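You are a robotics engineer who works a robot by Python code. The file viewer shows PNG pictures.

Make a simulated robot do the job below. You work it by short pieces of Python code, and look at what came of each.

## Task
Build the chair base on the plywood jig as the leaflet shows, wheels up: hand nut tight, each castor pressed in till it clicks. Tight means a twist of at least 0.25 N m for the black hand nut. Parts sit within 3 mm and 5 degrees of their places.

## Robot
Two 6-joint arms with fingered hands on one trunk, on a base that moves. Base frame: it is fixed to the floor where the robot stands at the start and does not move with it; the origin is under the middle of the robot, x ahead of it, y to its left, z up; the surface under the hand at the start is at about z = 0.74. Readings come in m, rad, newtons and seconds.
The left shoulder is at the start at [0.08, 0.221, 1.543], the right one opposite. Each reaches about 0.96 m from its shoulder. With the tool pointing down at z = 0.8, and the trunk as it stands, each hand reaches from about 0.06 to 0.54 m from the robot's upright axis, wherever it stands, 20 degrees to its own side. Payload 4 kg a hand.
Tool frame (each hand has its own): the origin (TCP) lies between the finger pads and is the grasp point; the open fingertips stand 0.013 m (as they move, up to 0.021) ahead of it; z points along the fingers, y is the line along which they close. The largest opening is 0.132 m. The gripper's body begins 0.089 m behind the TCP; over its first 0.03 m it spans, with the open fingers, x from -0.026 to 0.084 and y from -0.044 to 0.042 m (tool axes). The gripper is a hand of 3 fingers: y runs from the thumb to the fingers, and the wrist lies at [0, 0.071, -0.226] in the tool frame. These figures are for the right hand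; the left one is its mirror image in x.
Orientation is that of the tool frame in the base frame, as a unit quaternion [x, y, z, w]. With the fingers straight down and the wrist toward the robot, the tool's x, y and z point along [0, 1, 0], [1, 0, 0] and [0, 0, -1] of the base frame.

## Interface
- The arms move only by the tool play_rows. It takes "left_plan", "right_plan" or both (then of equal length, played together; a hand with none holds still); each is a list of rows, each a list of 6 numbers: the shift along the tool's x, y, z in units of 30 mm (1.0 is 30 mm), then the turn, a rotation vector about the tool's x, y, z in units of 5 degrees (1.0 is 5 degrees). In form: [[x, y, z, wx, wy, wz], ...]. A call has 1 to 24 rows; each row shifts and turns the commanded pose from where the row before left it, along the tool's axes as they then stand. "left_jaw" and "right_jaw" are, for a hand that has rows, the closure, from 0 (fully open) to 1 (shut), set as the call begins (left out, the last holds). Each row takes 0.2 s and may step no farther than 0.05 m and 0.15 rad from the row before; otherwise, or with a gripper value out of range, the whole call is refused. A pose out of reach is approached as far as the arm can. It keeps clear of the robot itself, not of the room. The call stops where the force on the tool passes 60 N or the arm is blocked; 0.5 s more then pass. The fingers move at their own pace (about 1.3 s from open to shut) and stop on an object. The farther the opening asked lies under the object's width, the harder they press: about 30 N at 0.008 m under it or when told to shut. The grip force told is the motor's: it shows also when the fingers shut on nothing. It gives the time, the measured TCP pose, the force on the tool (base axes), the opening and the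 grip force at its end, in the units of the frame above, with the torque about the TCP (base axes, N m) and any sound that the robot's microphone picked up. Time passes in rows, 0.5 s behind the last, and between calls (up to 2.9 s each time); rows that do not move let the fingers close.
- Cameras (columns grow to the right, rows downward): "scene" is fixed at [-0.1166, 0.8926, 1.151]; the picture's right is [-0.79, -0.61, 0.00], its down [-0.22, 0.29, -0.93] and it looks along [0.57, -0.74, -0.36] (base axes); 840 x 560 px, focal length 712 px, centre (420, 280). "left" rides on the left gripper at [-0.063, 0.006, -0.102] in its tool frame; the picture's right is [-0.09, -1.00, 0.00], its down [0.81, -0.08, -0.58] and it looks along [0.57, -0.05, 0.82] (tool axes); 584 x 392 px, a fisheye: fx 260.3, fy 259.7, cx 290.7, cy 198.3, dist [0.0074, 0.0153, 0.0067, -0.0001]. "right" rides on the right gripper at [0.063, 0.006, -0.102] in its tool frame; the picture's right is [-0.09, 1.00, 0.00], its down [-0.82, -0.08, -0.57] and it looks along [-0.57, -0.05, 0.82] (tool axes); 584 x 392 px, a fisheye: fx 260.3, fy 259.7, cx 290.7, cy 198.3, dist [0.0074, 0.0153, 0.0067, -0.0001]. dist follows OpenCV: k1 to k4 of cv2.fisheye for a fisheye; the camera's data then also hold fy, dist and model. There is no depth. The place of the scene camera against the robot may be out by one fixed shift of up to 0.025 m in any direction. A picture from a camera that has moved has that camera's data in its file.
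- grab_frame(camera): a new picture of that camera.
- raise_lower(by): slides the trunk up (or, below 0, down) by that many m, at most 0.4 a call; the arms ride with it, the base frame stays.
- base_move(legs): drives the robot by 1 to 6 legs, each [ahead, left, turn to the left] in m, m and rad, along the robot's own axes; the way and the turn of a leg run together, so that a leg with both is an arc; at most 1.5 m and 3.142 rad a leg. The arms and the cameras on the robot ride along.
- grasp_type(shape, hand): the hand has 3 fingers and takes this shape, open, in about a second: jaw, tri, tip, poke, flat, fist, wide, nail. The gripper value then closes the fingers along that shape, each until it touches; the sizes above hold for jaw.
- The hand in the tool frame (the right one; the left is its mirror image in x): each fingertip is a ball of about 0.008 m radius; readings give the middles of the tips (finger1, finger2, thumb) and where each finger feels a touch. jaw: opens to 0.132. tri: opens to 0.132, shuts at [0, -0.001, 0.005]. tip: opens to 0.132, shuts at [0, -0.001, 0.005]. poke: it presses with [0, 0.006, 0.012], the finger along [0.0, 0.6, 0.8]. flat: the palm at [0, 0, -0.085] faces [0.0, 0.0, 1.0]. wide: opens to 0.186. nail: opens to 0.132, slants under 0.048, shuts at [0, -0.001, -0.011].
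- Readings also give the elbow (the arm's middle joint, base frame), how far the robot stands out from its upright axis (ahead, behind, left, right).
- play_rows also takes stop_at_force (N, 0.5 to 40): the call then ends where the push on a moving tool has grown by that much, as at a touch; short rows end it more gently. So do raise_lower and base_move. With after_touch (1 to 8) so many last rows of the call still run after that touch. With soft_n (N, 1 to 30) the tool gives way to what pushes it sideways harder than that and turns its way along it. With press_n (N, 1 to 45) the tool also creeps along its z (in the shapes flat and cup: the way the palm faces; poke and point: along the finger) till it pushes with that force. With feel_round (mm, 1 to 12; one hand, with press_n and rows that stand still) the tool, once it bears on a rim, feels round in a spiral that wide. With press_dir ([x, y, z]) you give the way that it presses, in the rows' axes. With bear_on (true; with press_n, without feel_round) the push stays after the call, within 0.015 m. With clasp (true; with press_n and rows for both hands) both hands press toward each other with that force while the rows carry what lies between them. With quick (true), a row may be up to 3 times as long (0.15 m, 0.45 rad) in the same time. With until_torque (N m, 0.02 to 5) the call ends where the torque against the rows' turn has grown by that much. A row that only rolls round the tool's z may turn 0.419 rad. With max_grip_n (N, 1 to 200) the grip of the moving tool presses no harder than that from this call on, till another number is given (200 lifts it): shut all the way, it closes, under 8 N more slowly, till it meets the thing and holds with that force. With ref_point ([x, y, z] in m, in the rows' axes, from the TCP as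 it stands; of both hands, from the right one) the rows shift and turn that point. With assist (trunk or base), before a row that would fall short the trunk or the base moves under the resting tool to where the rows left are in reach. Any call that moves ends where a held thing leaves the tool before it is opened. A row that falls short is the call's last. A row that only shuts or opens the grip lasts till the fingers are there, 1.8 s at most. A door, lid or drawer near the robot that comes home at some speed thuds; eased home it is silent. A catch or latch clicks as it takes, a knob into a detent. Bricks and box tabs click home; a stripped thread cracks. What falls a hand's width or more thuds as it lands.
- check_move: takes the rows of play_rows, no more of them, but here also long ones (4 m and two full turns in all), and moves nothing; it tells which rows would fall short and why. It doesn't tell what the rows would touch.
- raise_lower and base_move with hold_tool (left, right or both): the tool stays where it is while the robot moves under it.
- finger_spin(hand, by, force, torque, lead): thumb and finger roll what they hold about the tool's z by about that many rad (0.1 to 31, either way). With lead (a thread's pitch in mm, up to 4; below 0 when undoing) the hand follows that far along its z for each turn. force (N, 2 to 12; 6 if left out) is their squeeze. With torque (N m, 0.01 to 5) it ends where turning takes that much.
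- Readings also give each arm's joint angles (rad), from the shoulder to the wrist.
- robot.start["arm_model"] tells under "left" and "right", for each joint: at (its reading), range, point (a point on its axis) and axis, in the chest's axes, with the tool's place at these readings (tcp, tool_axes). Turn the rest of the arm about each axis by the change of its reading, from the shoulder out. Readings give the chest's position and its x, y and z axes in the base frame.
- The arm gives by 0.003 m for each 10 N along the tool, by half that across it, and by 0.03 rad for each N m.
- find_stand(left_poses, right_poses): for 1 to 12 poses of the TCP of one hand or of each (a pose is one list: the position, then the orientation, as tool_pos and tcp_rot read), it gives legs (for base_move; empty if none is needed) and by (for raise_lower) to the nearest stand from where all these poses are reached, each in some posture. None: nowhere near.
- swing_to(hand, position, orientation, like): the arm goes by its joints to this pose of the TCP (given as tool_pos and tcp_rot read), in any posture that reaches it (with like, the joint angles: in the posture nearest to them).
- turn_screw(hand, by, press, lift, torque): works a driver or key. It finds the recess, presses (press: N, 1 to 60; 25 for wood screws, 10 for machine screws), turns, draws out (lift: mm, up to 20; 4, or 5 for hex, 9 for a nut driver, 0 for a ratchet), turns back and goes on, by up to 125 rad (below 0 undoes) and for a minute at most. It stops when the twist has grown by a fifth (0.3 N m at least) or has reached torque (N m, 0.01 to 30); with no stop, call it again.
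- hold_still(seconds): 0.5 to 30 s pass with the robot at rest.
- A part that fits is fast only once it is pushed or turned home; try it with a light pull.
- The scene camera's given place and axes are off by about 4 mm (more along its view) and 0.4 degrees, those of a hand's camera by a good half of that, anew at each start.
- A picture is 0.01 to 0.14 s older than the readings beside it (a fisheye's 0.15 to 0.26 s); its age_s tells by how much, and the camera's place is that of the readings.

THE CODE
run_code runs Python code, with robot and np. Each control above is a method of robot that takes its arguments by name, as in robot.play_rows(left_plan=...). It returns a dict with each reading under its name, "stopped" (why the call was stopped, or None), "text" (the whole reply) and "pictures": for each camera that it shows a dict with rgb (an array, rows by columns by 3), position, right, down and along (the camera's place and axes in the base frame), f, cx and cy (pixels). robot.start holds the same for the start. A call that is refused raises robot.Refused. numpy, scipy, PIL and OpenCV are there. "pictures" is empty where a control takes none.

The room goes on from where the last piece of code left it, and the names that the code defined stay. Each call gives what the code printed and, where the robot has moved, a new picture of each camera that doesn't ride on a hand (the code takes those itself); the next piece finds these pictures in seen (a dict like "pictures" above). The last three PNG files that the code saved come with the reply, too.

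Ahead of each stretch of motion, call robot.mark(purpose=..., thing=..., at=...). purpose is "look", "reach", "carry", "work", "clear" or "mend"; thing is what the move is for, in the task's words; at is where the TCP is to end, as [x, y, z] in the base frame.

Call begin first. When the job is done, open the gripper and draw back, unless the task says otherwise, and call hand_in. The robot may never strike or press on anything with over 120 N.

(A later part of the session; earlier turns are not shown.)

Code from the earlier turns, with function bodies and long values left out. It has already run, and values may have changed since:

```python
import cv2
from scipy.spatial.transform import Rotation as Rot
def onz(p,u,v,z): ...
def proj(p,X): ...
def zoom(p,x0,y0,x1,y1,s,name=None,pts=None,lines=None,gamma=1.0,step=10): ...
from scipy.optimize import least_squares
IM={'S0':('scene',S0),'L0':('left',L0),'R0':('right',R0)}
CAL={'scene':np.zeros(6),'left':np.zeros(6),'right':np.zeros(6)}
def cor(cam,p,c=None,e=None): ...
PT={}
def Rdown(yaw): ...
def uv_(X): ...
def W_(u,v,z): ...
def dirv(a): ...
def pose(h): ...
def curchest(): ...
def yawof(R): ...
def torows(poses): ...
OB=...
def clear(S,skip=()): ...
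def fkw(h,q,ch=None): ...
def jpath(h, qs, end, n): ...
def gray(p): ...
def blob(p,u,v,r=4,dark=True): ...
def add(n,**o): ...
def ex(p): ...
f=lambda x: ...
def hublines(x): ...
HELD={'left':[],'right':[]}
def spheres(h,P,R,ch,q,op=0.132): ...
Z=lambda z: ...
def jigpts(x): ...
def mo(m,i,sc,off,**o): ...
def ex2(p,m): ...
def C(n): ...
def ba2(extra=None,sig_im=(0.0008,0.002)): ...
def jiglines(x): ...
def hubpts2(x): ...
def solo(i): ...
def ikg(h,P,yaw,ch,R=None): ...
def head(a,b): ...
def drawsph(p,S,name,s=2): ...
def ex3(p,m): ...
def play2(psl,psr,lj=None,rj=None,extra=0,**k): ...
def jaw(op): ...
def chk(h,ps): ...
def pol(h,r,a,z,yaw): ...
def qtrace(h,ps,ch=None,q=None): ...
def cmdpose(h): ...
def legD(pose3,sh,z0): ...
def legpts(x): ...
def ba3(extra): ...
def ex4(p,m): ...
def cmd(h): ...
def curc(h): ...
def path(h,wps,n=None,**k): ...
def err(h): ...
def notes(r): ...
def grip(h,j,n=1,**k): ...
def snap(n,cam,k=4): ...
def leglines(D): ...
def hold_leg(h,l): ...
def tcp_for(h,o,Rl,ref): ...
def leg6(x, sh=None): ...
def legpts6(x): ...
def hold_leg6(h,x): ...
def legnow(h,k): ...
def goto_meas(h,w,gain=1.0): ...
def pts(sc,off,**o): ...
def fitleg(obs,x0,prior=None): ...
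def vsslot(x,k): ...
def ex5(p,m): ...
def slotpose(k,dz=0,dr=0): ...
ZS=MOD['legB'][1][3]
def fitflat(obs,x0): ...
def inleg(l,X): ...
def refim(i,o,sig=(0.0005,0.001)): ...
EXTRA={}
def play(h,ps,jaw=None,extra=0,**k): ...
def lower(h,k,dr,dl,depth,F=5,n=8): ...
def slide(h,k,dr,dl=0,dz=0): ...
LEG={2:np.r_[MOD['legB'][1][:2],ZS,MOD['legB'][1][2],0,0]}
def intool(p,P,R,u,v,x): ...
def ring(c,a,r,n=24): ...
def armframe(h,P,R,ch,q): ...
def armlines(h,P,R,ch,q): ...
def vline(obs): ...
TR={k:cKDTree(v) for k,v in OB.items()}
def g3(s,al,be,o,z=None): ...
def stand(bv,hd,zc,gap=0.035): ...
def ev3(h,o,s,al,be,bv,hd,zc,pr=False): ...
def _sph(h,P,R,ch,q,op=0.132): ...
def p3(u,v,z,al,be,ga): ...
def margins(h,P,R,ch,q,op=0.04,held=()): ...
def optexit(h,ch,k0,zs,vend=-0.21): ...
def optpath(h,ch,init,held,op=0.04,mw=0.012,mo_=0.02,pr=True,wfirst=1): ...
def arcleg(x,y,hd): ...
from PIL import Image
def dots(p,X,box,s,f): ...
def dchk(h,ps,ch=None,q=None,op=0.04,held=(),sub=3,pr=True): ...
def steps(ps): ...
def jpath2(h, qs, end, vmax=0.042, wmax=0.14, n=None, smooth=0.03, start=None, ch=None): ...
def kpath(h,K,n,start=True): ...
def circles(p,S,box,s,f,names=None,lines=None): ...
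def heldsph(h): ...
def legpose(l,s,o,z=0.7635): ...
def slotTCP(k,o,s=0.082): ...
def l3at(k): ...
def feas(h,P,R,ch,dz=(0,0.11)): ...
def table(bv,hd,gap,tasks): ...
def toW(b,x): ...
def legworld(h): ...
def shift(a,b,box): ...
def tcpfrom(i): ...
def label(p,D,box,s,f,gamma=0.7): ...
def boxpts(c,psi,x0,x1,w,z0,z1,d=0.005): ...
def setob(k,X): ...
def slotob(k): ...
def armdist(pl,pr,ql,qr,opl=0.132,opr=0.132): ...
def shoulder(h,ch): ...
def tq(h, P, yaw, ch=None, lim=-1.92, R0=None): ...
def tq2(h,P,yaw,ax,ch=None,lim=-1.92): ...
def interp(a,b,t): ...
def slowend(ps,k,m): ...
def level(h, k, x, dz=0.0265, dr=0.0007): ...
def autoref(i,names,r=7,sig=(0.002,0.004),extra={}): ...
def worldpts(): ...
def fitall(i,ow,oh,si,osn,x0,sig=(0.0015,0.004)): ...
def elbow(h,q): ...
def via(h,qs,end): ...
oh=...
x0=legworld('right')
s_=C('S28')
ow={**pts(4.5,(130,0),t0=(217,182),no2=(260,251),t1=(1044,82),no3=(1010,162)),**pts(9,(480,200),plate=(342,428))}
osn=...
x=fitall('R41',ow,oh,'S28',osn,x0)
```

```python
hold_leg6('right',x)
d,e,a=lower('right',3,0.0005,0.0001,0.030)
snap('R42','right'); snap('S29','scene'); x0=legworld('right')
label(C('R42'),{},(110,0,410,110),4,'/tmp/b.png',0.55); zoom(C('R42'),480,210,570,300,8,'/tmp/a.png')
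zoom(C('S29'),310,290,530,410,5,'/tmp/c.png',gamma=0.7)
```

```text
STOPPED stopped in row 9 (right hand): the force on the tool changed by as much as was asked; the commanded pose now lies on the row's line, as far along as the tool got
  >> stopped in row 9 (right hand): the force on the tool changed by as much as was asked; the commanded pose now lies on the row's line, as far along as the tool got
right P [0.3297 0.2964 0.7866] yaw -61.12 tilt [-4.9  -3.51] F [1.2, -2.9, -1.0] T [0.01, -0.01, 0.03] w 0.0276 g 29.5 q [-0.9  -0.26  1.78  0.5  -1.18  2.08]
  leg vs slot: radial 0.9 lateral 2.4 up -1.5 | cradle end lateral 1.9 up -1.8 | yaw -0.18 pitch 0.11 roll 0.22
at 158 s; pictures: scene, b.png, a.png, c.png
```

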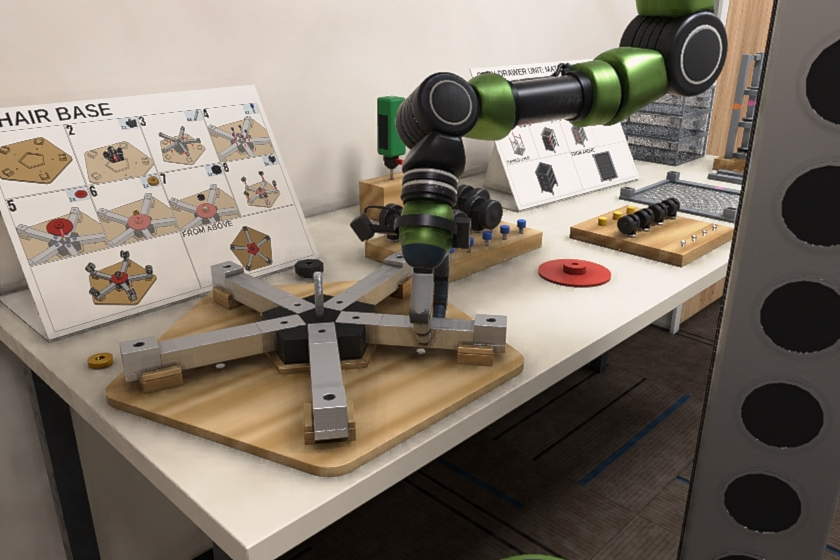

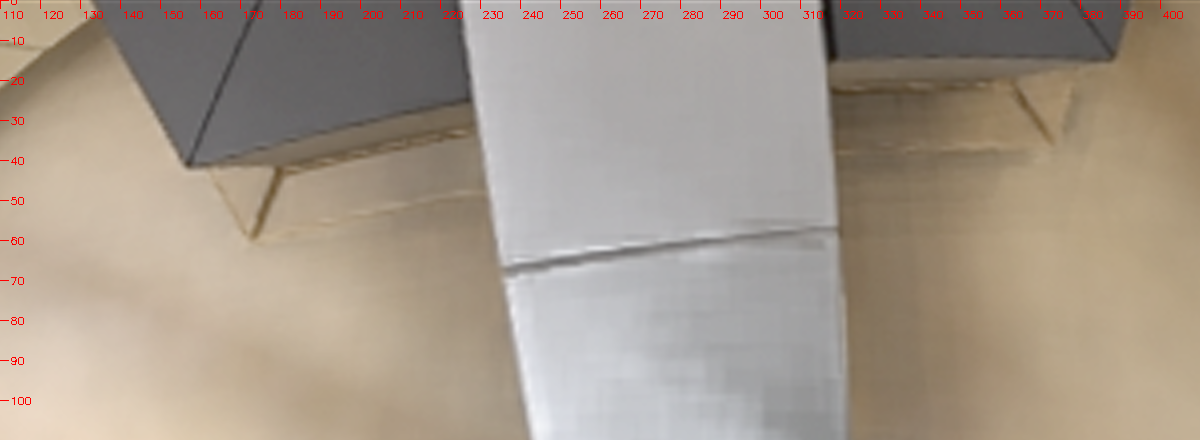

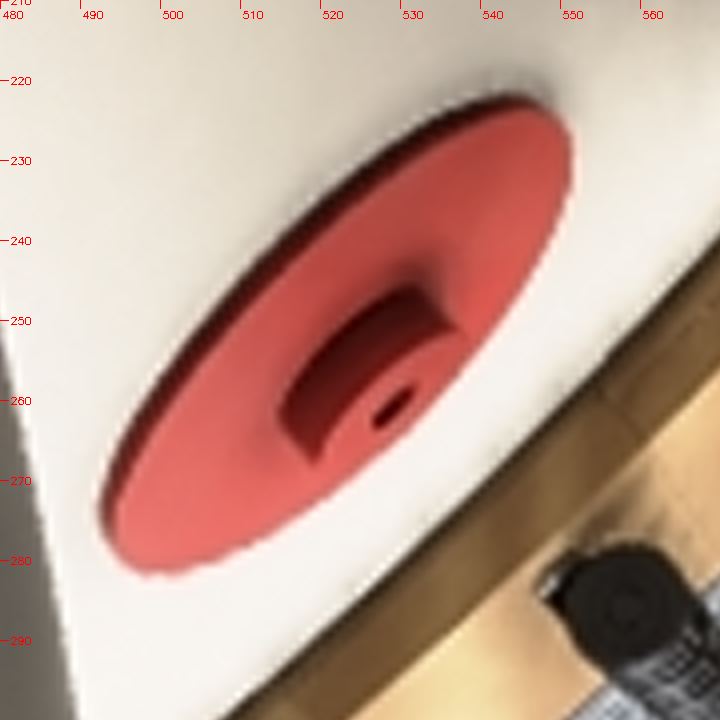

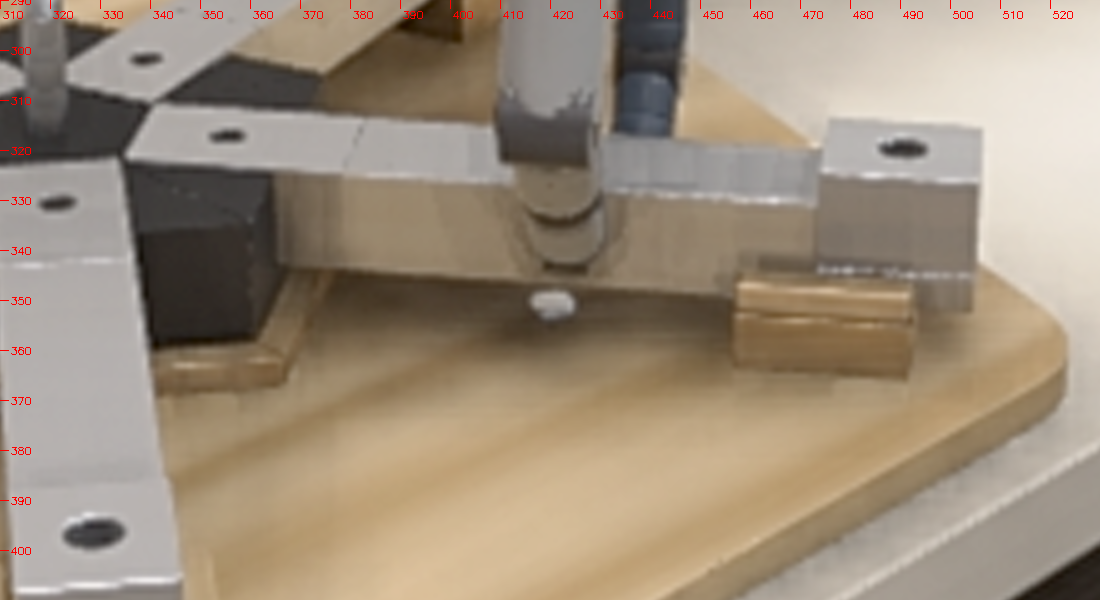

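```python
ow={**pts(4,(110,0),t0=(187,166),no2=(251,240),t1=(1116,59),no3=(1055,145)),**pts(8,(480,210),plate=(393,407))}
oh.update(pts(4,(110,0),sem=(502,272),sep=(837,228)))
osn={**pts(5,(310,290),itm=(125,157),otm=(978,184),obm=(972,311),stm=(819,175),otp=(982,129),sem=(344,171),pin=(228,135),soc=(903,148))}
x=fitall('R42',ow,oh,'S29',osn,x0); d=vsslot(x,3)
print((pose('right')[0]-cmd('right')[0])*1000)
```

```text
cam [-0.5 -1.3  1.4 -4.  -0.9 -1.3] 
 world [-0.7 -0.4  1.8 -0.7 -1.3  1.6 -0.5 -0.2  0.  -0.4] 
 hand [-0.4 -1.6  0.3  0.6  0.   0.6  0.4  0.6 -0.4  0.2 -0.1 -0.3  0.3 -0.4  0.8  0.5] 
 scene [-0.4 -0.1  1.1 -0.1  0.4  1.4  0.4 -1.   1.3  0.1 -1.6  0.4 -1.1  0.6 -0.   1.4]
  radial -0.2 lateral -0.5 up -0.1 yaw 0.01 roll,pitch [-0.19  0.1 ]
[ 0.3863 -1.0429 -0.7238]
at 158 s; pictures: scene
```

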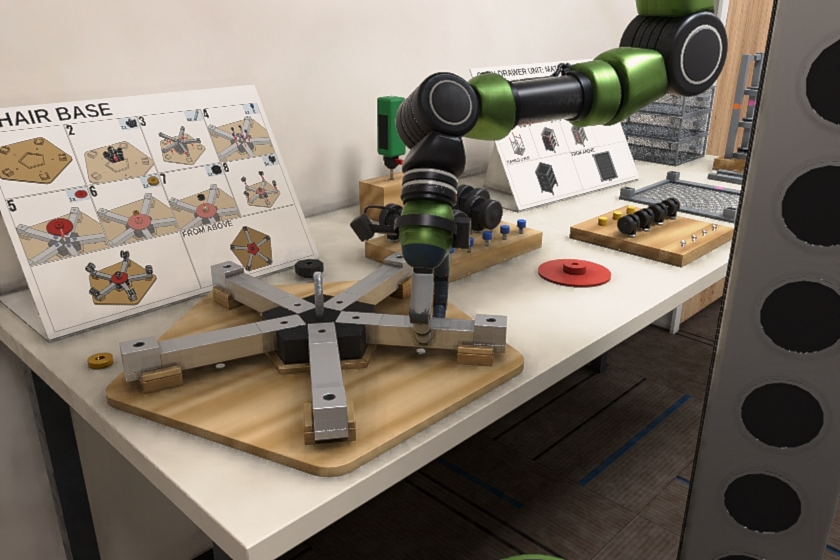

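```python
LEG[3]=x.copy(); setob('leg3',slotob(3)); Dk=leg6(np.r_[LEG[3][:2],ZS,LEG[3][3],0,0]); EXTRA['P3']=Dk['pin']; EXTRA['S3']=Dk['soc']
def meanimg(ids):
    p=dict(C(ids[0])); p['rgb']=np.mean([C(i)['rgb'].astype(float) for i in ids],0).round().astype(np.uint8); return p
SM=meanimg(['S11','S12','S13','S14','S15','S21'])
zoom(SM,360,175,550,290,6.3,'/tmp/a.png',gamma=0.6)
zoom(meanimg(['S11','S12','S13','S14','S15']),0,85,320,335,3.8,'/tmp/b.png',gamma=1.0)
for i in IM:
    if IM[i][0]=='right':
        p=C(i); uv=proj(p,np.array([PT['pin1'],PT['pin5']])); 
        if (uv[:,0]>0).any() and (uv[:,1]>0).any() and (uv[:,0]<584).any() and (uv[:,1]<392).any(): print(i,p['position'].round(2),uv.round(0).tolist())
print({k:PT[k].round(4) for k in PT if k.startswith('pin')})
```

```text
R0 [ 0.62 -0.07  1.05] [[124.0, -41.0], [142.0, 120.0]]
R1 [ 0.58 -0.14  1.11] [[424.0, 139.0], [401.0, 8.0]]
R2 [ 0.68 -0.04  1.11] [[469.0, 50.0], [441.0, -88.0]]
R3 [ 0.68 -0.04  1.01] [[522.0, 63.0], [497.0, -126.0]]
R20 [ 0.44 -0.03  1.23] [[256.0, 80.0], [313.0, -14.0]]
R34 [0.53 0.52 0.92] [[404.0, 362.0], [407.0, 381.0]]
R35 [0.52 0.52 0.92] [[404.0, 362.0], [408.0, 381.0]]
R36 [0.52 0.52 0.89] [[408.0, 376.0], [410.0, 391.0]]
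R37 [0.52 0.53 0.89] [[408.0, 376.0], [410.0, 391.0]]
R41 [0.38 0.33 0.92] [[583.0, 131.0], [596.0, 201.0]]
{'pin5': array([ 0.445 , -0.1238,  0.7938]), 'pin4': array([ 0.4501, -0.0793,  0.7937]), 'pin3': array([ 0.4555, -0.0348,  0.7938]), 'pin2': array([0.4621, 0.0093, 0.7937]), 'pin1': array([0.4685, 0.0535, 0.7937])}
at 158 s; pictures: a.png, b.png
```

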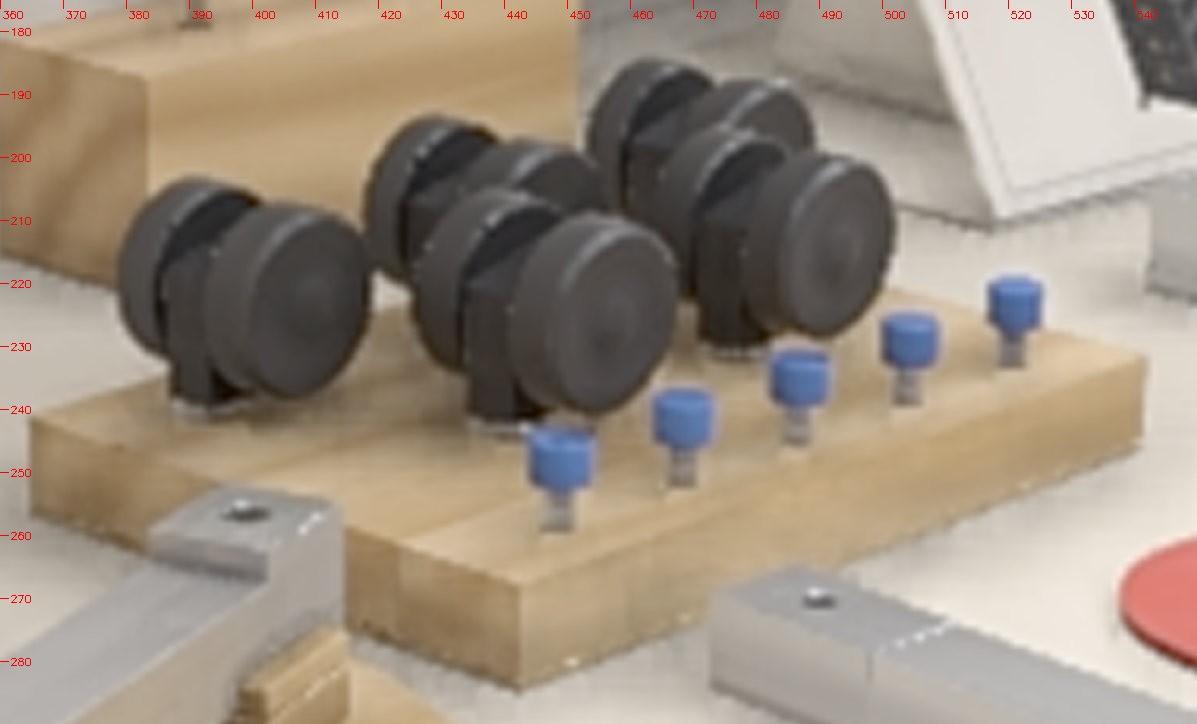

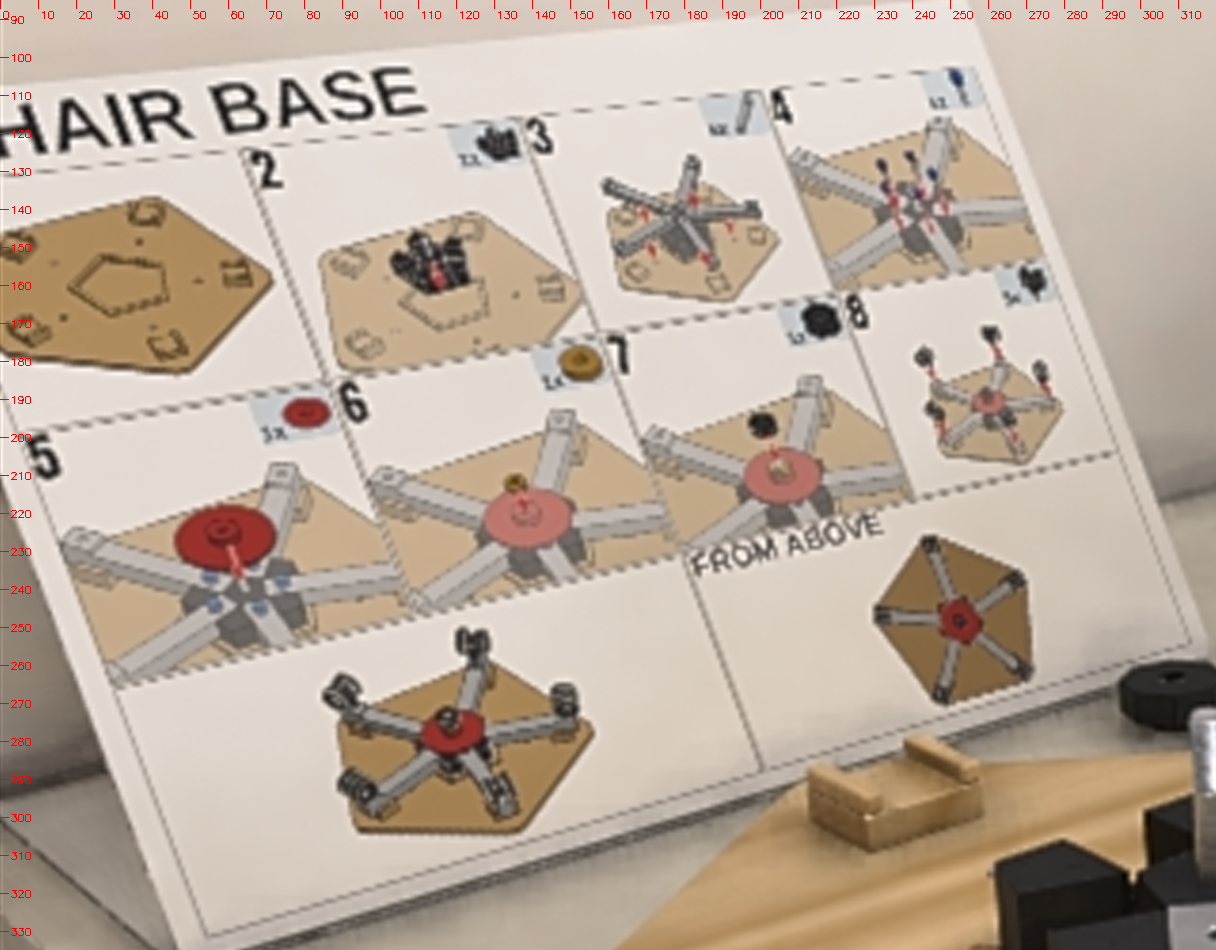

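```python
a=zoom(C('R0'),110,0,290,165,4,gamma=0.6); b=zoom(C('R20'),160,0,330,110,4,gamma=0.6)
c=zoom(C('R1'),290,0,470,165,4,gamma=0.6); d=zoom(C('R3'),370,0,550,165,4,gamma=0.6)
Image.fromarray(np.concatenate([a,c],1)).save('/tmp/a.png')
bb=np.zeros((d.shape[0],b.shape[1],3),np.uint8); bb[:b.shape[0]]=b
Image.fromarray(np.concatenate([bb,d],1)).save('/tmp/b.png')
```

```text
at 158 s; pictures: a.png, b.png
```

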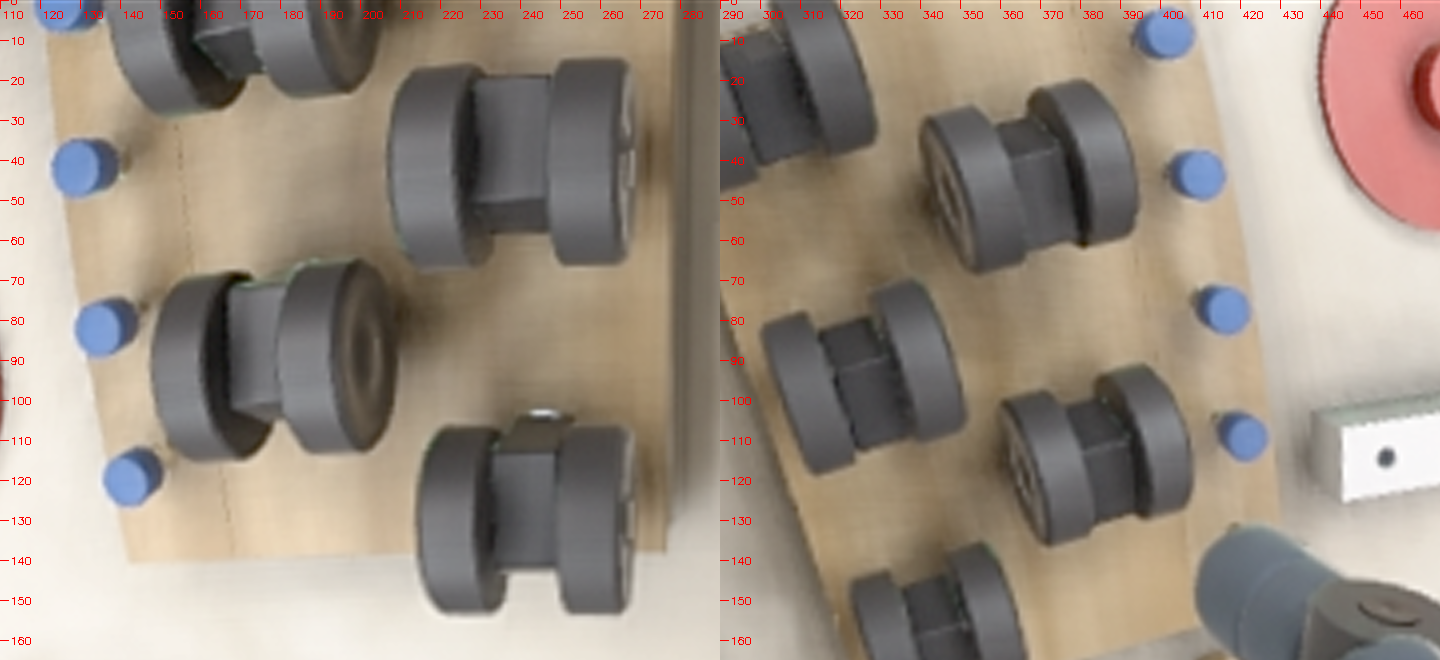

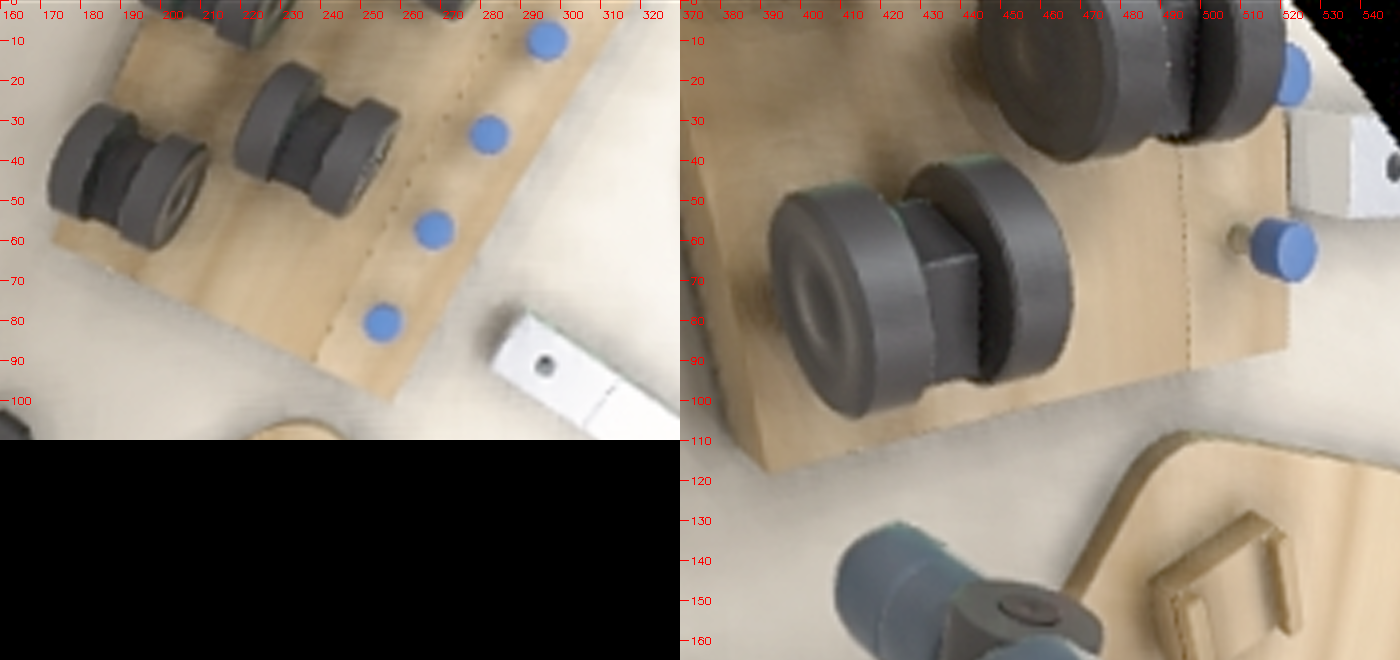

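```python
from scipy.ndimage import distance_transform_edt, map_coordinates
from scipy.spatial import ConvexHull
g0=[onz(C('R20'),188,44,0.822),onz(C('R1'),384,114,0.822),onz(C('R1'),326,94,0.822),onz(C('R1'),367,44,0.822),onz(C('R0'),240,130,0.822)]
for g in g0: print(g.round(3),uv_(g).round(3))
ANG=np.linspace(0,2*np.pi,48,endpoint=False)
def wheel(c,psi,sh,side):
    # c: axle middle; psi: heading of the axle; sh: radius, inner, outer
    a=dirv(psi); b=dirv(psi+90); ring=lambda r:r*(np.cos(ANG)[:,None]*b+np.sin(ANG)[:,None]*Z(1))
    return [c+side*w*a+ring(r) for w,r in((sh[1],sh[0]),(sh[2]-0.001,sh[0]),(sh[2],sh[0]-0.001))]
def sdf(p,th):
    g=p['rgb'].astype(float); big=cv2.resize(g,None,fx=3,fy=3,interpolation=cv2.INTER_CUBIC); m=(big[...,0]<th)&(big[...,0]-big[...,2]<th*0.28)&(big[...,2]-big[...,0]<25)
    m=cv2.morphologyEx(m.astype(np.uint8),cv2.MORPH_CLOSE,np.ones((7,7),np.uint8))>0
    return (distance_transform_edt(~m)-distance_transform_edt(m))/3,m
VI={'R0':C('R0'),'R1':C('R1'),'R2':C('R2'),'R3':C('R3'),'R20':C('R20'),'SM':SM}
SD={k:sdf(p,115) for k,p in VI.items()}
def silh(p,cs,sh):
    H=[]
    for c in cs:
        for sd in(1,-1):
            uv=proj(p,np.concatenate(wheel(c[:3],c[3],sh,sd))); H.append(uv)
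    return H
NR=np.c_[np.cos(ANG),np.sin(ANG)]
def cres(z,sel=None):
    sh=z[:3]; cs=[np.r_[z[4+3*i:6+3*i],z[3],z[6+3*i]] for i in range(5)]; out=[]; S=[]
    for k,p in VI.items():
        H=silh(p,cs,sh); E=np.concatenate([h[(h@NR.T).argmax(0)] for h in H])
        d=map_coordinates(SD[k][0],[(E[:,1]+.5)*3-.5,(E[:,0]+.5)*3-.5],order=1,mode='nearest'); ins=(E[:,0]>2)&(E[:,1]>2)&(E[:,0]<p['rgb'].shape[1]-2)&(E[:,1]<p['rgb'].shape[0]-2)
        out.append(d); S.append(ins)
    d=np.concatenate(out); return (d,np.concatenate(S)) if sel is None else d[sel]
z=np.r_[0.025,0.0095,0.025,0.822,np.concatenate([[g[0],g[1],-6.7] for g in g0])]
for th in(4,2.5,1.5,1.2):
    d,ins=cres(z); sel=ins&(np.abs(d)<th); s=least_squares(lambda z:cres(z,sel),z,x_scale=[.001]*4+[.001,.001,2]*5,loss='cauchy',f_scale=0.5,diff_step=None); z=s.x; print(sel.sum(),np.sqrt(np.mean(s.fun**2)).round(2))
CSH=z[:3]; CAS=[np.r_[z[4+3*i:6+3*i],z[3],z[6+3*i]] for i in range(5)]; print(CSH)
for c in CAS: print(c.round(4),uv_(c[:3]).round(4))
LN=[np.r_[w,w[:1]] for c in CAS for sd in(1,-1) for w in wheel(c[:3],c[3],CSH,sd)[:2]]
a=zoom(C('R0'),110,0,290,165,4,gamma=0.6,lines=LN); c=zoom(C('R1'),290,0,470,165,4,gamma=0.6,lines=LN)
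Image.fromarray(np.concatenate([a,c],1)).save('/tmp/a.png'); zoom(SM,360,175,550,290,6.3,'/tmp/b.png',gamma=0.6,lines=LN)
```

```text
[0.588 0.027 0.822] [0.581 0.096 0.822]
[ 0.52  -0.017  0.822] [0.519 0.044 0.822]
[ 0.575 -0.067  0.822] [0.579 0.    0.822]
[ 0.51  -0.102  0.822] [ 0.518 -0.041  0.822]
[ 0.564 -0.145  0.822] [ 0.578 -0.079  0.822]
818 2.38
704 1.2
527 0.75
459 0.61
[0.0229 0.0082 0.0249]
[  0.5885   0.0245   0.8184 -12.5994] [0.5816 0.093  0.8184]
[ 0.5194 -0.0164  0.8184 -6.9525] [0.5178 0.0443 0.8184]
[ 0.5756 -0.0661  0.8184 -7.2333] [0.5794 0.0015 0.8184]
[ 0.5082 -0.1004  0.8184 -6.3804] [ 0.5164 -0.0405  0.8184]
[ 0.5631 -0.1476  0.8184 -3.4381] [ 0.5765 -0.0809  0.8184]
at 158 s; pictures: a.png, b.png
```

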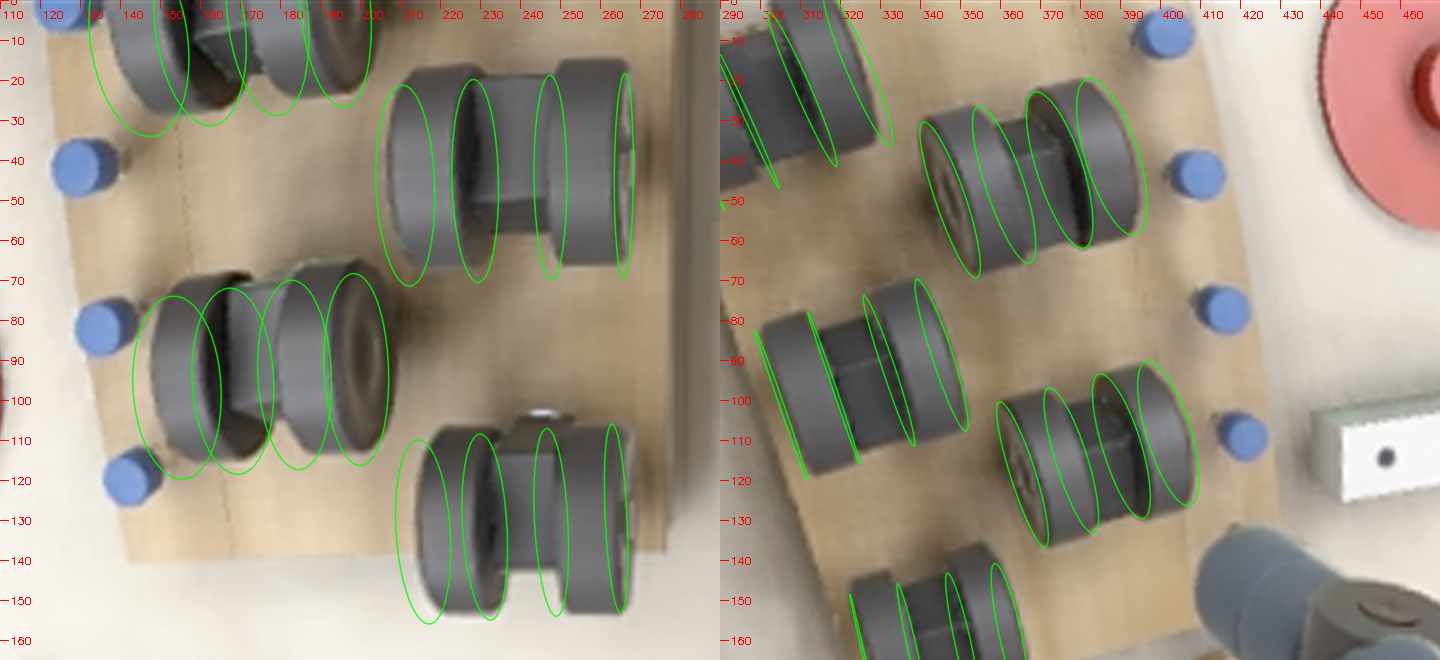

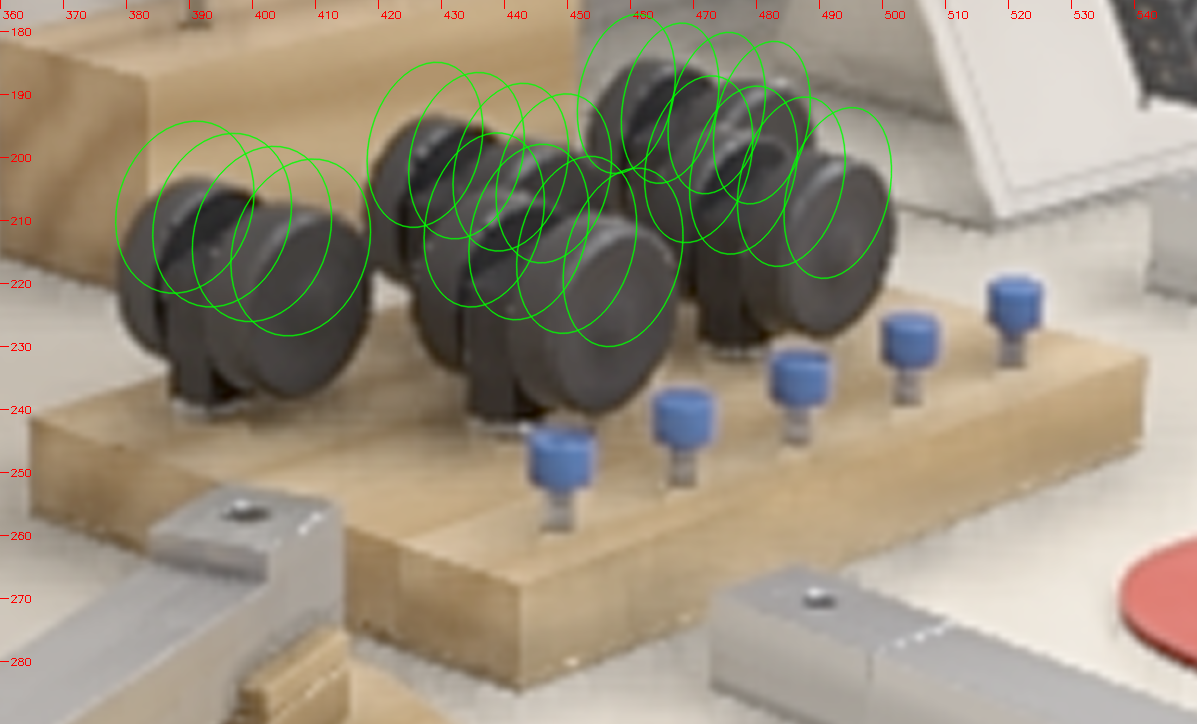

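```python
g0=[onz(C('R20'),188,44,0.803),onz(C('R1'),384,114,0.803),onz(C('R1'),326,94,0.803),onz(C('R1'),367,44,0.803),onz(C('R0'),240,130,0.803)]
z=np.r_[0.025,0.0095,0.026,0.803,np.concatenate([[g[0],g[1],-6.7] for g in g0])]
for th in(4,2.5,1.5,1.2):
    d,ins=cres(z); sel=ins&(np.abs(d)<th); s=least_squares(lambda z:cres(z,sel),z,x_scale=[.001]*4+[.001,.001,2]*5,loss='cauchy',f_scale=0.5,diff_step=None); z=s.x; print(sel.sum(),np.sqrt(np.mean(s.fun**2)).round(2))
CSH=z[:3]; CAS=[np.r_[z[4+3*i:6+3*i],z[3],z[6+3*i]] for i in range(5)]; print(CSH)
for c in CAS: print(c.round(4),uv_(c[:3]).round(4))
LN=[np.r_[w,w[:1]] for c in CAS for sd in(1,-1) for w in wheel(c[:3],c[3],CSH,sd)[:2]]
a=zoom(C('R0'),110,0,290,165,4,gamma=0.6,lines=LN); c=zoom(C('R1'),290,0,470,165,4,gamma=0.6,lines=LN)
Image.fromarray(np.concatenate([a,c],1)).save('/tmp/a.png'); zoom(SM,360,175,550,290,6.3,'/tmp/b.png',gamma=0.6,lines=LN)
for k in range(1,6): print(uv_(PT['pin%d'%k]).round(4))
```

```text
1172 1.6
1090 0.99
925 0.66
853 0.58
[0.0245 0.0097 0.0245]
[ 0.5977  0.0254  0.8033 -7.4921] [0.5906 0.095  0.8033]
[ 0.5171 -0.0102  0.8033 -6.9996] [0.5148 0.0502 0.8033]
[ 0.5744 -0.0625  0.8033 -7.2748] [0.5778 0.005  0.8033]
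[ 0.5056 -0.099   0.8033 -7.2332] [ 0.5137 -0.0394  0.8033]
[ 0.563  -0.1514  0.8033 -6.7017] [ 0.5769 -0.0847  0.8033]
[0.4591 0.1078 0.7937]
[0.4579 0.0631 0.7937]
[0.4564 0.0185 0.7938]
[ 0.4563 -0.0262  0.7937]
[ 0.4564 -0.0711  0.7938]
at 158 s; pictures: a.png, b.png
```

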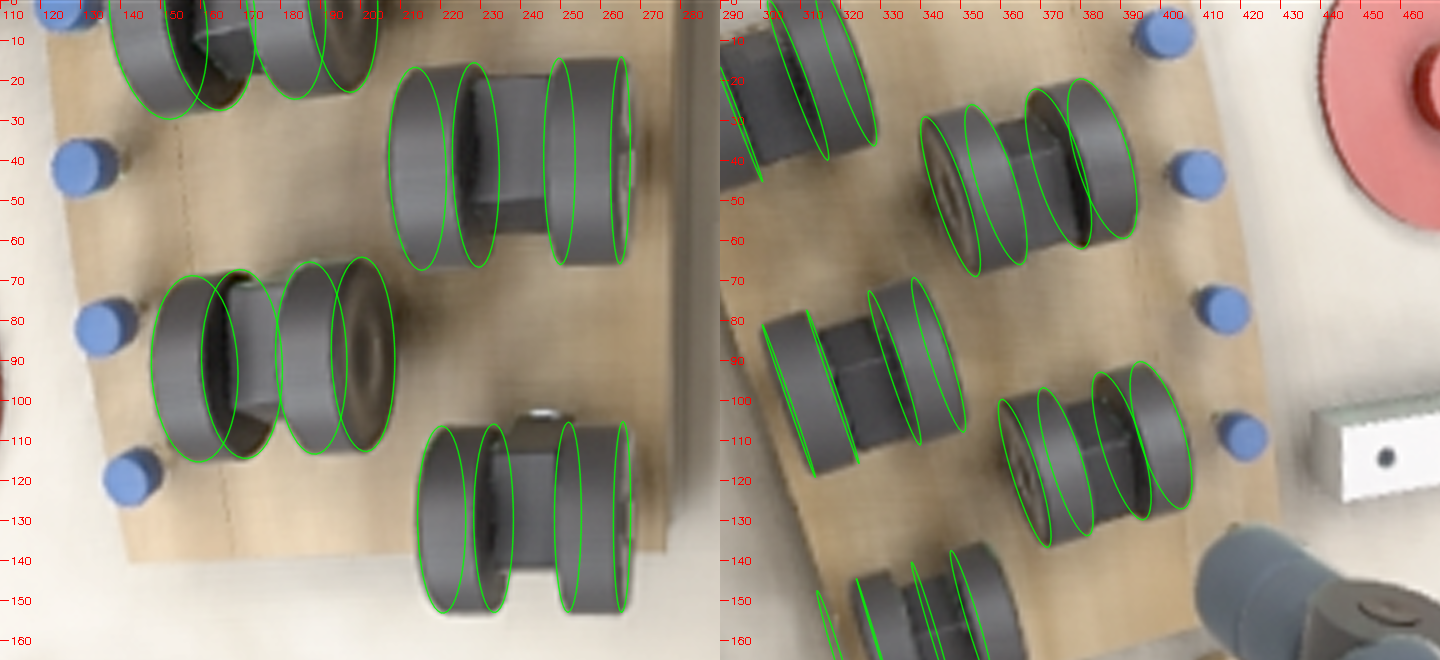

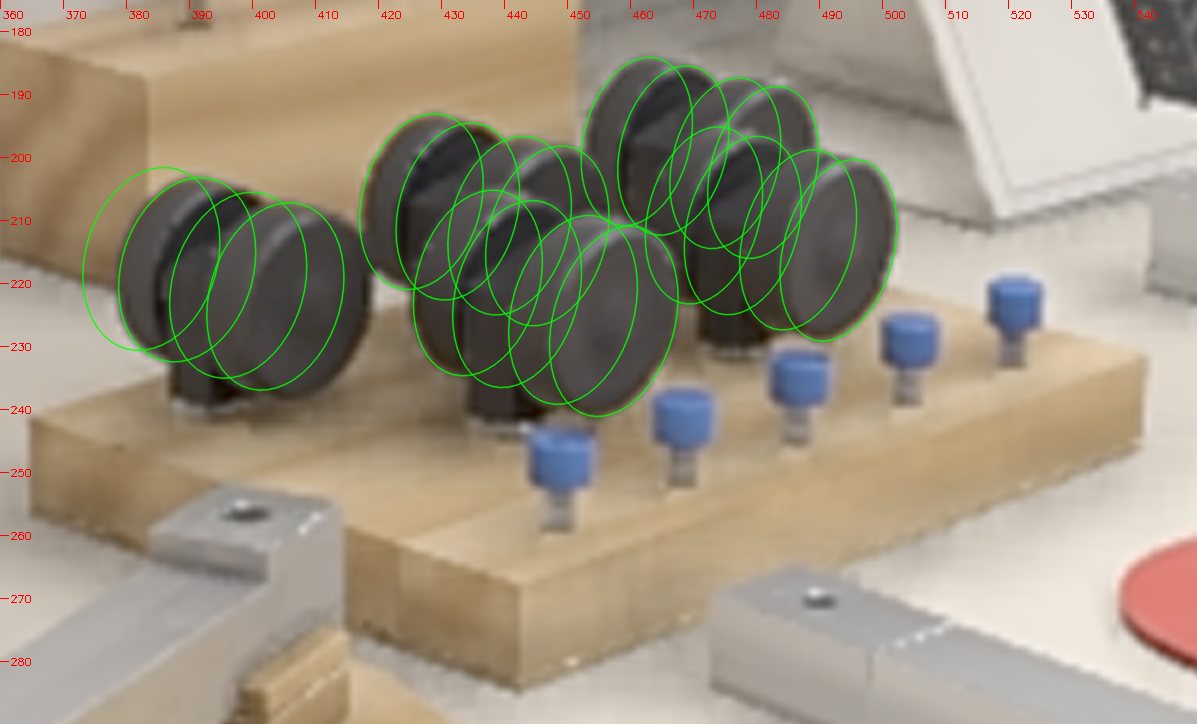

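```python
z[4:6]=W_(0.5785,0.095,0)[:2]
for th in(2.5,1.5,1.2):
    d,ins=cres(z); sel=ins&(np.abs(d)<th); s=least_squares(lambda z:cres(z,sel),z,x_scale=[.001]*4+[.001,.001,2]*5,loss='cauchy',f_scale=0.5); z=s.x
CSH=z[:3]; CAS=[np.r_[z[4+3*i:6+3*i],z[3],z[6+3*i]] for i in range(5)]; print(CSH,[np.r_[uv_(c[:3]),c[3]].round(4) for c in CAS])
def casob(c):
    a=dirv(c[3]); b=dirv(c[3]+90); X=[c[:3]+w*a+r*(np.cos(t)*b+np.sin(t)*Z(1)) for w in np.linspace(-.0245,.0245,13) for r in((0.0245,) if abs(w)<0.024 else(0.0245,0.018,0.012,0.006)) for t in np.linspace(0,2*np.pi,36,endpoint=False)]
    return np.r_[X,boxpts(c,c[3]+90,0,0.028,0.009,c[2]-0.031,c[2]+0.012,0.004)]
def cylob(c,r,z0,z1): return np.array([np.r_[c[:2]+rr*np.array([np.cos(t),np.sin(t)]),zz] for zz in np.linspace(z0,z1,max(2,int((z1-z0)/0.003)+1)) for rr in((r,) if zz<z1 else(r,r*.6,r*.2)) for t in np.linspace(0,2*np.pi,20,endpoint=False)])
del OB['castors'],TR['castors']
for i,c in enumerate(CAS): setob('cas%d'%i,casob(c))
setob('block',boxpts(W_(0.44,0.0185,0),-6.7,0,0.17,0.112,0.765,0.771))
for k in range(1,6): setob('pin%d'%k,cylob(PT['pin%d'%k],0.008,0.781,0.7937))
ch=curchest(); HELD['right']=[]
def reach(h,poses,ch=None):
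    # asks the robot whether a joint path through these poses is in reach
    ch=curchest() if ch is None else ch; qs=[ikg(h,P,yawof(R),ch,R)[0] for P,R in poses]
    ps=jpath2(h,qs,poses[-1],smooth=0,n=24); t=robot.check_move(**{h+'_plan':torows(ps)})['text'].split('\n')[0]; return t[:170]
up=(cmd('right')[0]+Z(0.08),cmd('right')[1])
for y in(-97,):
  for k in(1,3,5):
    P=np.r_[PT['pin%d'%k][:2],0.7945]; o=[ikg('right',P+Z(d),y,ch)[0] for d in(0,0.055)]
    print(k,y,o[0].round(2),o[1].round(2),elbow('right',o[1]).round(3),clear(spheres('right',P,Rdown(y),ch,o[0],0.022),skip=('pin%d'%k,)),reach('right',[up,(P+Z(0.055),Rdown(y)),(P,Rdown(y))]))
for k,y in((0,-97),(1,-55),(2,-103),(3,-85),(4,-32)):
    P=np.r_[EXTRA['P%d'%k][:2],0.808]; o=[ikg('right',P+Z(d),y,ch)[0] for d in(0,0.09)]; print(k,y,o[0].round(2),o[1].round(2),clear(spheres('right',P,Rdown(y),ch,o[0],0.022),skip=('hub','leg0','leg1','leg2','leg3','leg4')))
```

```text
[0.0244 0.0096 0.0246] [array([ 0.5793,  0.0945,  0.8032, -7.3571]), array([ 0.5148,  0.0503,  0.8032, -7.1369]), array([ 0.5777,  0.005 ,  0.8032, -7.3722]), array([ 0.5137, -0.0394,  0.8032, -7.2085]), array([ 0.5768, -0.0847,  0.8032, -6.7347])]
1 -97 [ 0.3  -0.38  1.87  0.7  -1.47  1.56] [ 0.3  -0.4   2.04  0.7  -1.59  1.66] [-0.029 -0.19  -0.361] (0.006, 'pin2', 'ftip') every row is in reach
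3 -97 [ 0.67 -0.36  1.85  0.66 -1.72  1.28] [ 0.67 -0.37  2.03  0.69 -1.84  1.38] [-0.002 -0.16  -0.363] (0.005, 'pin2', 'thumb') every row is in reach
5 -97 [ 0.98 -0.25  1.77  0.59 -1.91  1.04] [ 0.98 -0.26  1.94  0.63 -2.05  1.14] [ 0.043 -0.173 -0.372] (0.005, 'pin4', 'thumb') right hand would fall short: row 20 (row 20: joint 5 at its end (1 is at the shoulder); short by 0.02 m and 0.035 rad; another posture of the arm reaches the last pose; w
0 -97 [-0.62 -0.01  1.58  0.44 -1.01  2.41] [-0.62 -0.01  1.84  0.39 -1.25  2.53] (0.028, 'stud', 'ftip')
1 -55 [-0.66  0.15  1.38  0.68 -1.37  1.77] [-0.66  0.15  1.65  0.67 -1.57  1.93] (0.017, 'stud', 'ftip')
2 -103 [-0.86 -0.06  1.63  0.21 -0.9   2.81] [-0.86 -0.05  1.89  0.18 -1.16  2.87] (0.017, 'stud', 'ftip')
3 -85 [-0.74 -0.15  1.72  0.49 -1.05  2.32] [-0.74 -0.14  1.98  0.44 -1.29  2.45] (0.03, 'stud', 'thumb')
4 -32 [-0.55  0.04  1.52  0.68 -1.71  1.39] [-0.55  0.05  1.78  0.73 -1.91  1.56] (0.022, 'stud', 'thumb')
at 158 s; pictures: scene
```

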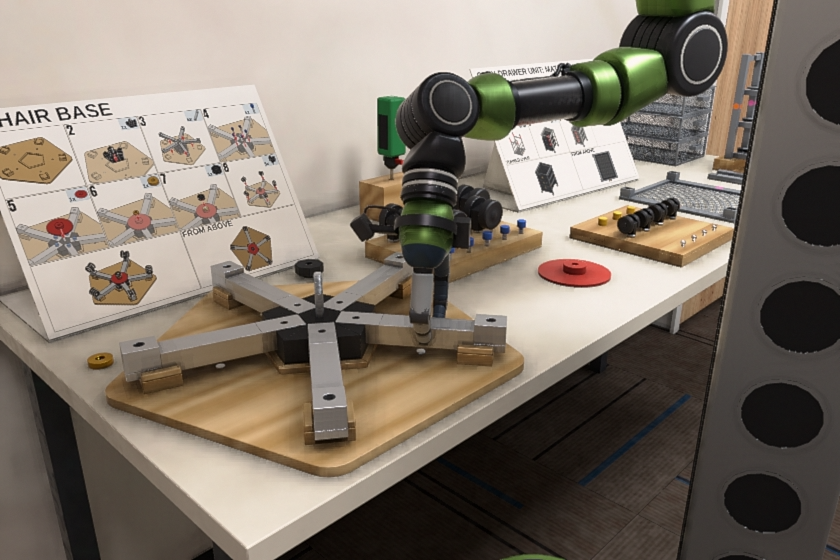

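```python
MNT={}
for h in('left','right'):
    P=np.array(robot.start[h+'_tool_pos']) if False else None
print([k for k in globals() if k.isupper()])
st=robot.start
for h in('right','left'):
    p=IM['R0' if h=='right' else 'L0'][1]; print(p['position'],p['right'],p['down'],p['along'])
print({k:st[k] for k in st if 'tool_pos' in k or 'tcp_rot' in k})
print(CAL)
rr=robot.grab_frame(camera='right'); print(rr.keys())
```

```text
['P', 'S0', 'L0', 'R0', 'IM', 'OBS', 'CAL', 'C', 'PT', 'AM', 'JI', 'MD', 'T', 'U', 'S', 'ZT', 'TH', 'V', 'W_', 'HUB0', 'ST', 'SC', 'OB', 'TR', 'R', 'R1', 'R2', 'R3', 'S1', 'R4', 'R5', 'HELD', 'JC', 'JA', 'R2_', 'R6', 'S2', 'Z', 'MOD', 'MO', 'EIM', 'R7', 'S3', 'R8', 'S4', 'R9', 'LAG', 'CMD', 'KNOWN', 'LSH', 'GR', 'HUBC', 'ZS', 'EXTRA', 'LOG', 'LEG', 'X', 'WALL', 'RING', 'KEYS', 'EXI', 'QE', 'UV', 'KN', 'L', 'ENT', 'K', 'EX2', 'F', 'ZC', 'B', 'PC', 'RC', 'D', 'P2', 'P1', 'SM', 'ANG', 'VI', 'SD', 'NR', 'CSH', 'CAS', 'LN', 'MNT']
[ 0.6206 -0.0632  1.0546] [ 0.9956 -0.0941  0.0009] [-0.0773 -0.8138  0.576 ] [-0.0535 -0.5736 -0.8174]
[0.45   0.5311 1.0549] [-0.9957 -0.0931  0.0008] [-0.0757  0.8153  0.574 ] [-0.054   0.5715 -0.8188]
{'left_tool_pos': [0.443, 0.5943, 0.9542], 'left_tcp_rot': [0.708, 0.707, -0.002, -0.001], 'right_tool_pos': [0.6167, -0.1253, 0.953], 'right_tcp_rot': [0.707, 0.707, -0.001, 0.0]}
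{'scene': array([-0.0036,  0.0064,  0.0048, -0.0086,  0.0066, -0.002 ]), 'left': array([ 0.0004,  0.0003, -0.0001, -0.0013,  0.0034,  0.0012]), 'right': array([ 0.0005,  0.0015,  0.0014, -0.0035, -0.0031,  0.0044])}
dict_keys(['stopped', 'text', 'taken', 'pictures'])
at 158 s; pictures: none, as the robot has not moved
```

```python
def toolcam(i,dc=None):
    h,p=IM[i]; p0=IM['R0' if h=='right' else 'L0'][1]; Rs=Rot.from_quat(st[h+'_tcp_rot']).as_matrix(); q=dict(p)
    q['position']=np.array([0.063 if h=='right' else -0.063,0.006,-0.102])
    for k in('right','down','along'): q[k]=Rs.T@np.array(p0[k])
    return cor(h,q,None,TC[h] if dc is None else dc)
TC={'right':np.zeros(6),'left':np.zeros(6)}
def ballring(p,X,r):
    d=X-p['position']; n=np.linalg.norm(d); d/=n; a=np.cross(d,[0,1,0]); a/=np.linalg.norm(a); b=np.cross(d,a); t=np.linspace(0,2*np.pi,25)
    return X+r*(np.cos(t)[:,None]*a+np.sin(t)[:,None]*b)
p=toolcam('R38'); tips=np.array([[0.012,0.0312,0.005],[-0.012,0.0308,0.005],[0,-0.0325,0.004]])
zoom(p,180,120,400,230,5,'/tmp/a.png',lines=[ballring(p,t,0.008) for t in tips])
p=toolcam('R0'); tips=np.array([[0.012,0.074,0.005],[-0.012,0.074,0.005],[0,-0.075,0.004]])
zoom(p,110,120,480,230,3.2,'/tmp/b.png',lines=[ballring(p,t,0.008) for t in tips])
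```

```text
at 158 s; pictures: a.png, b.png
```

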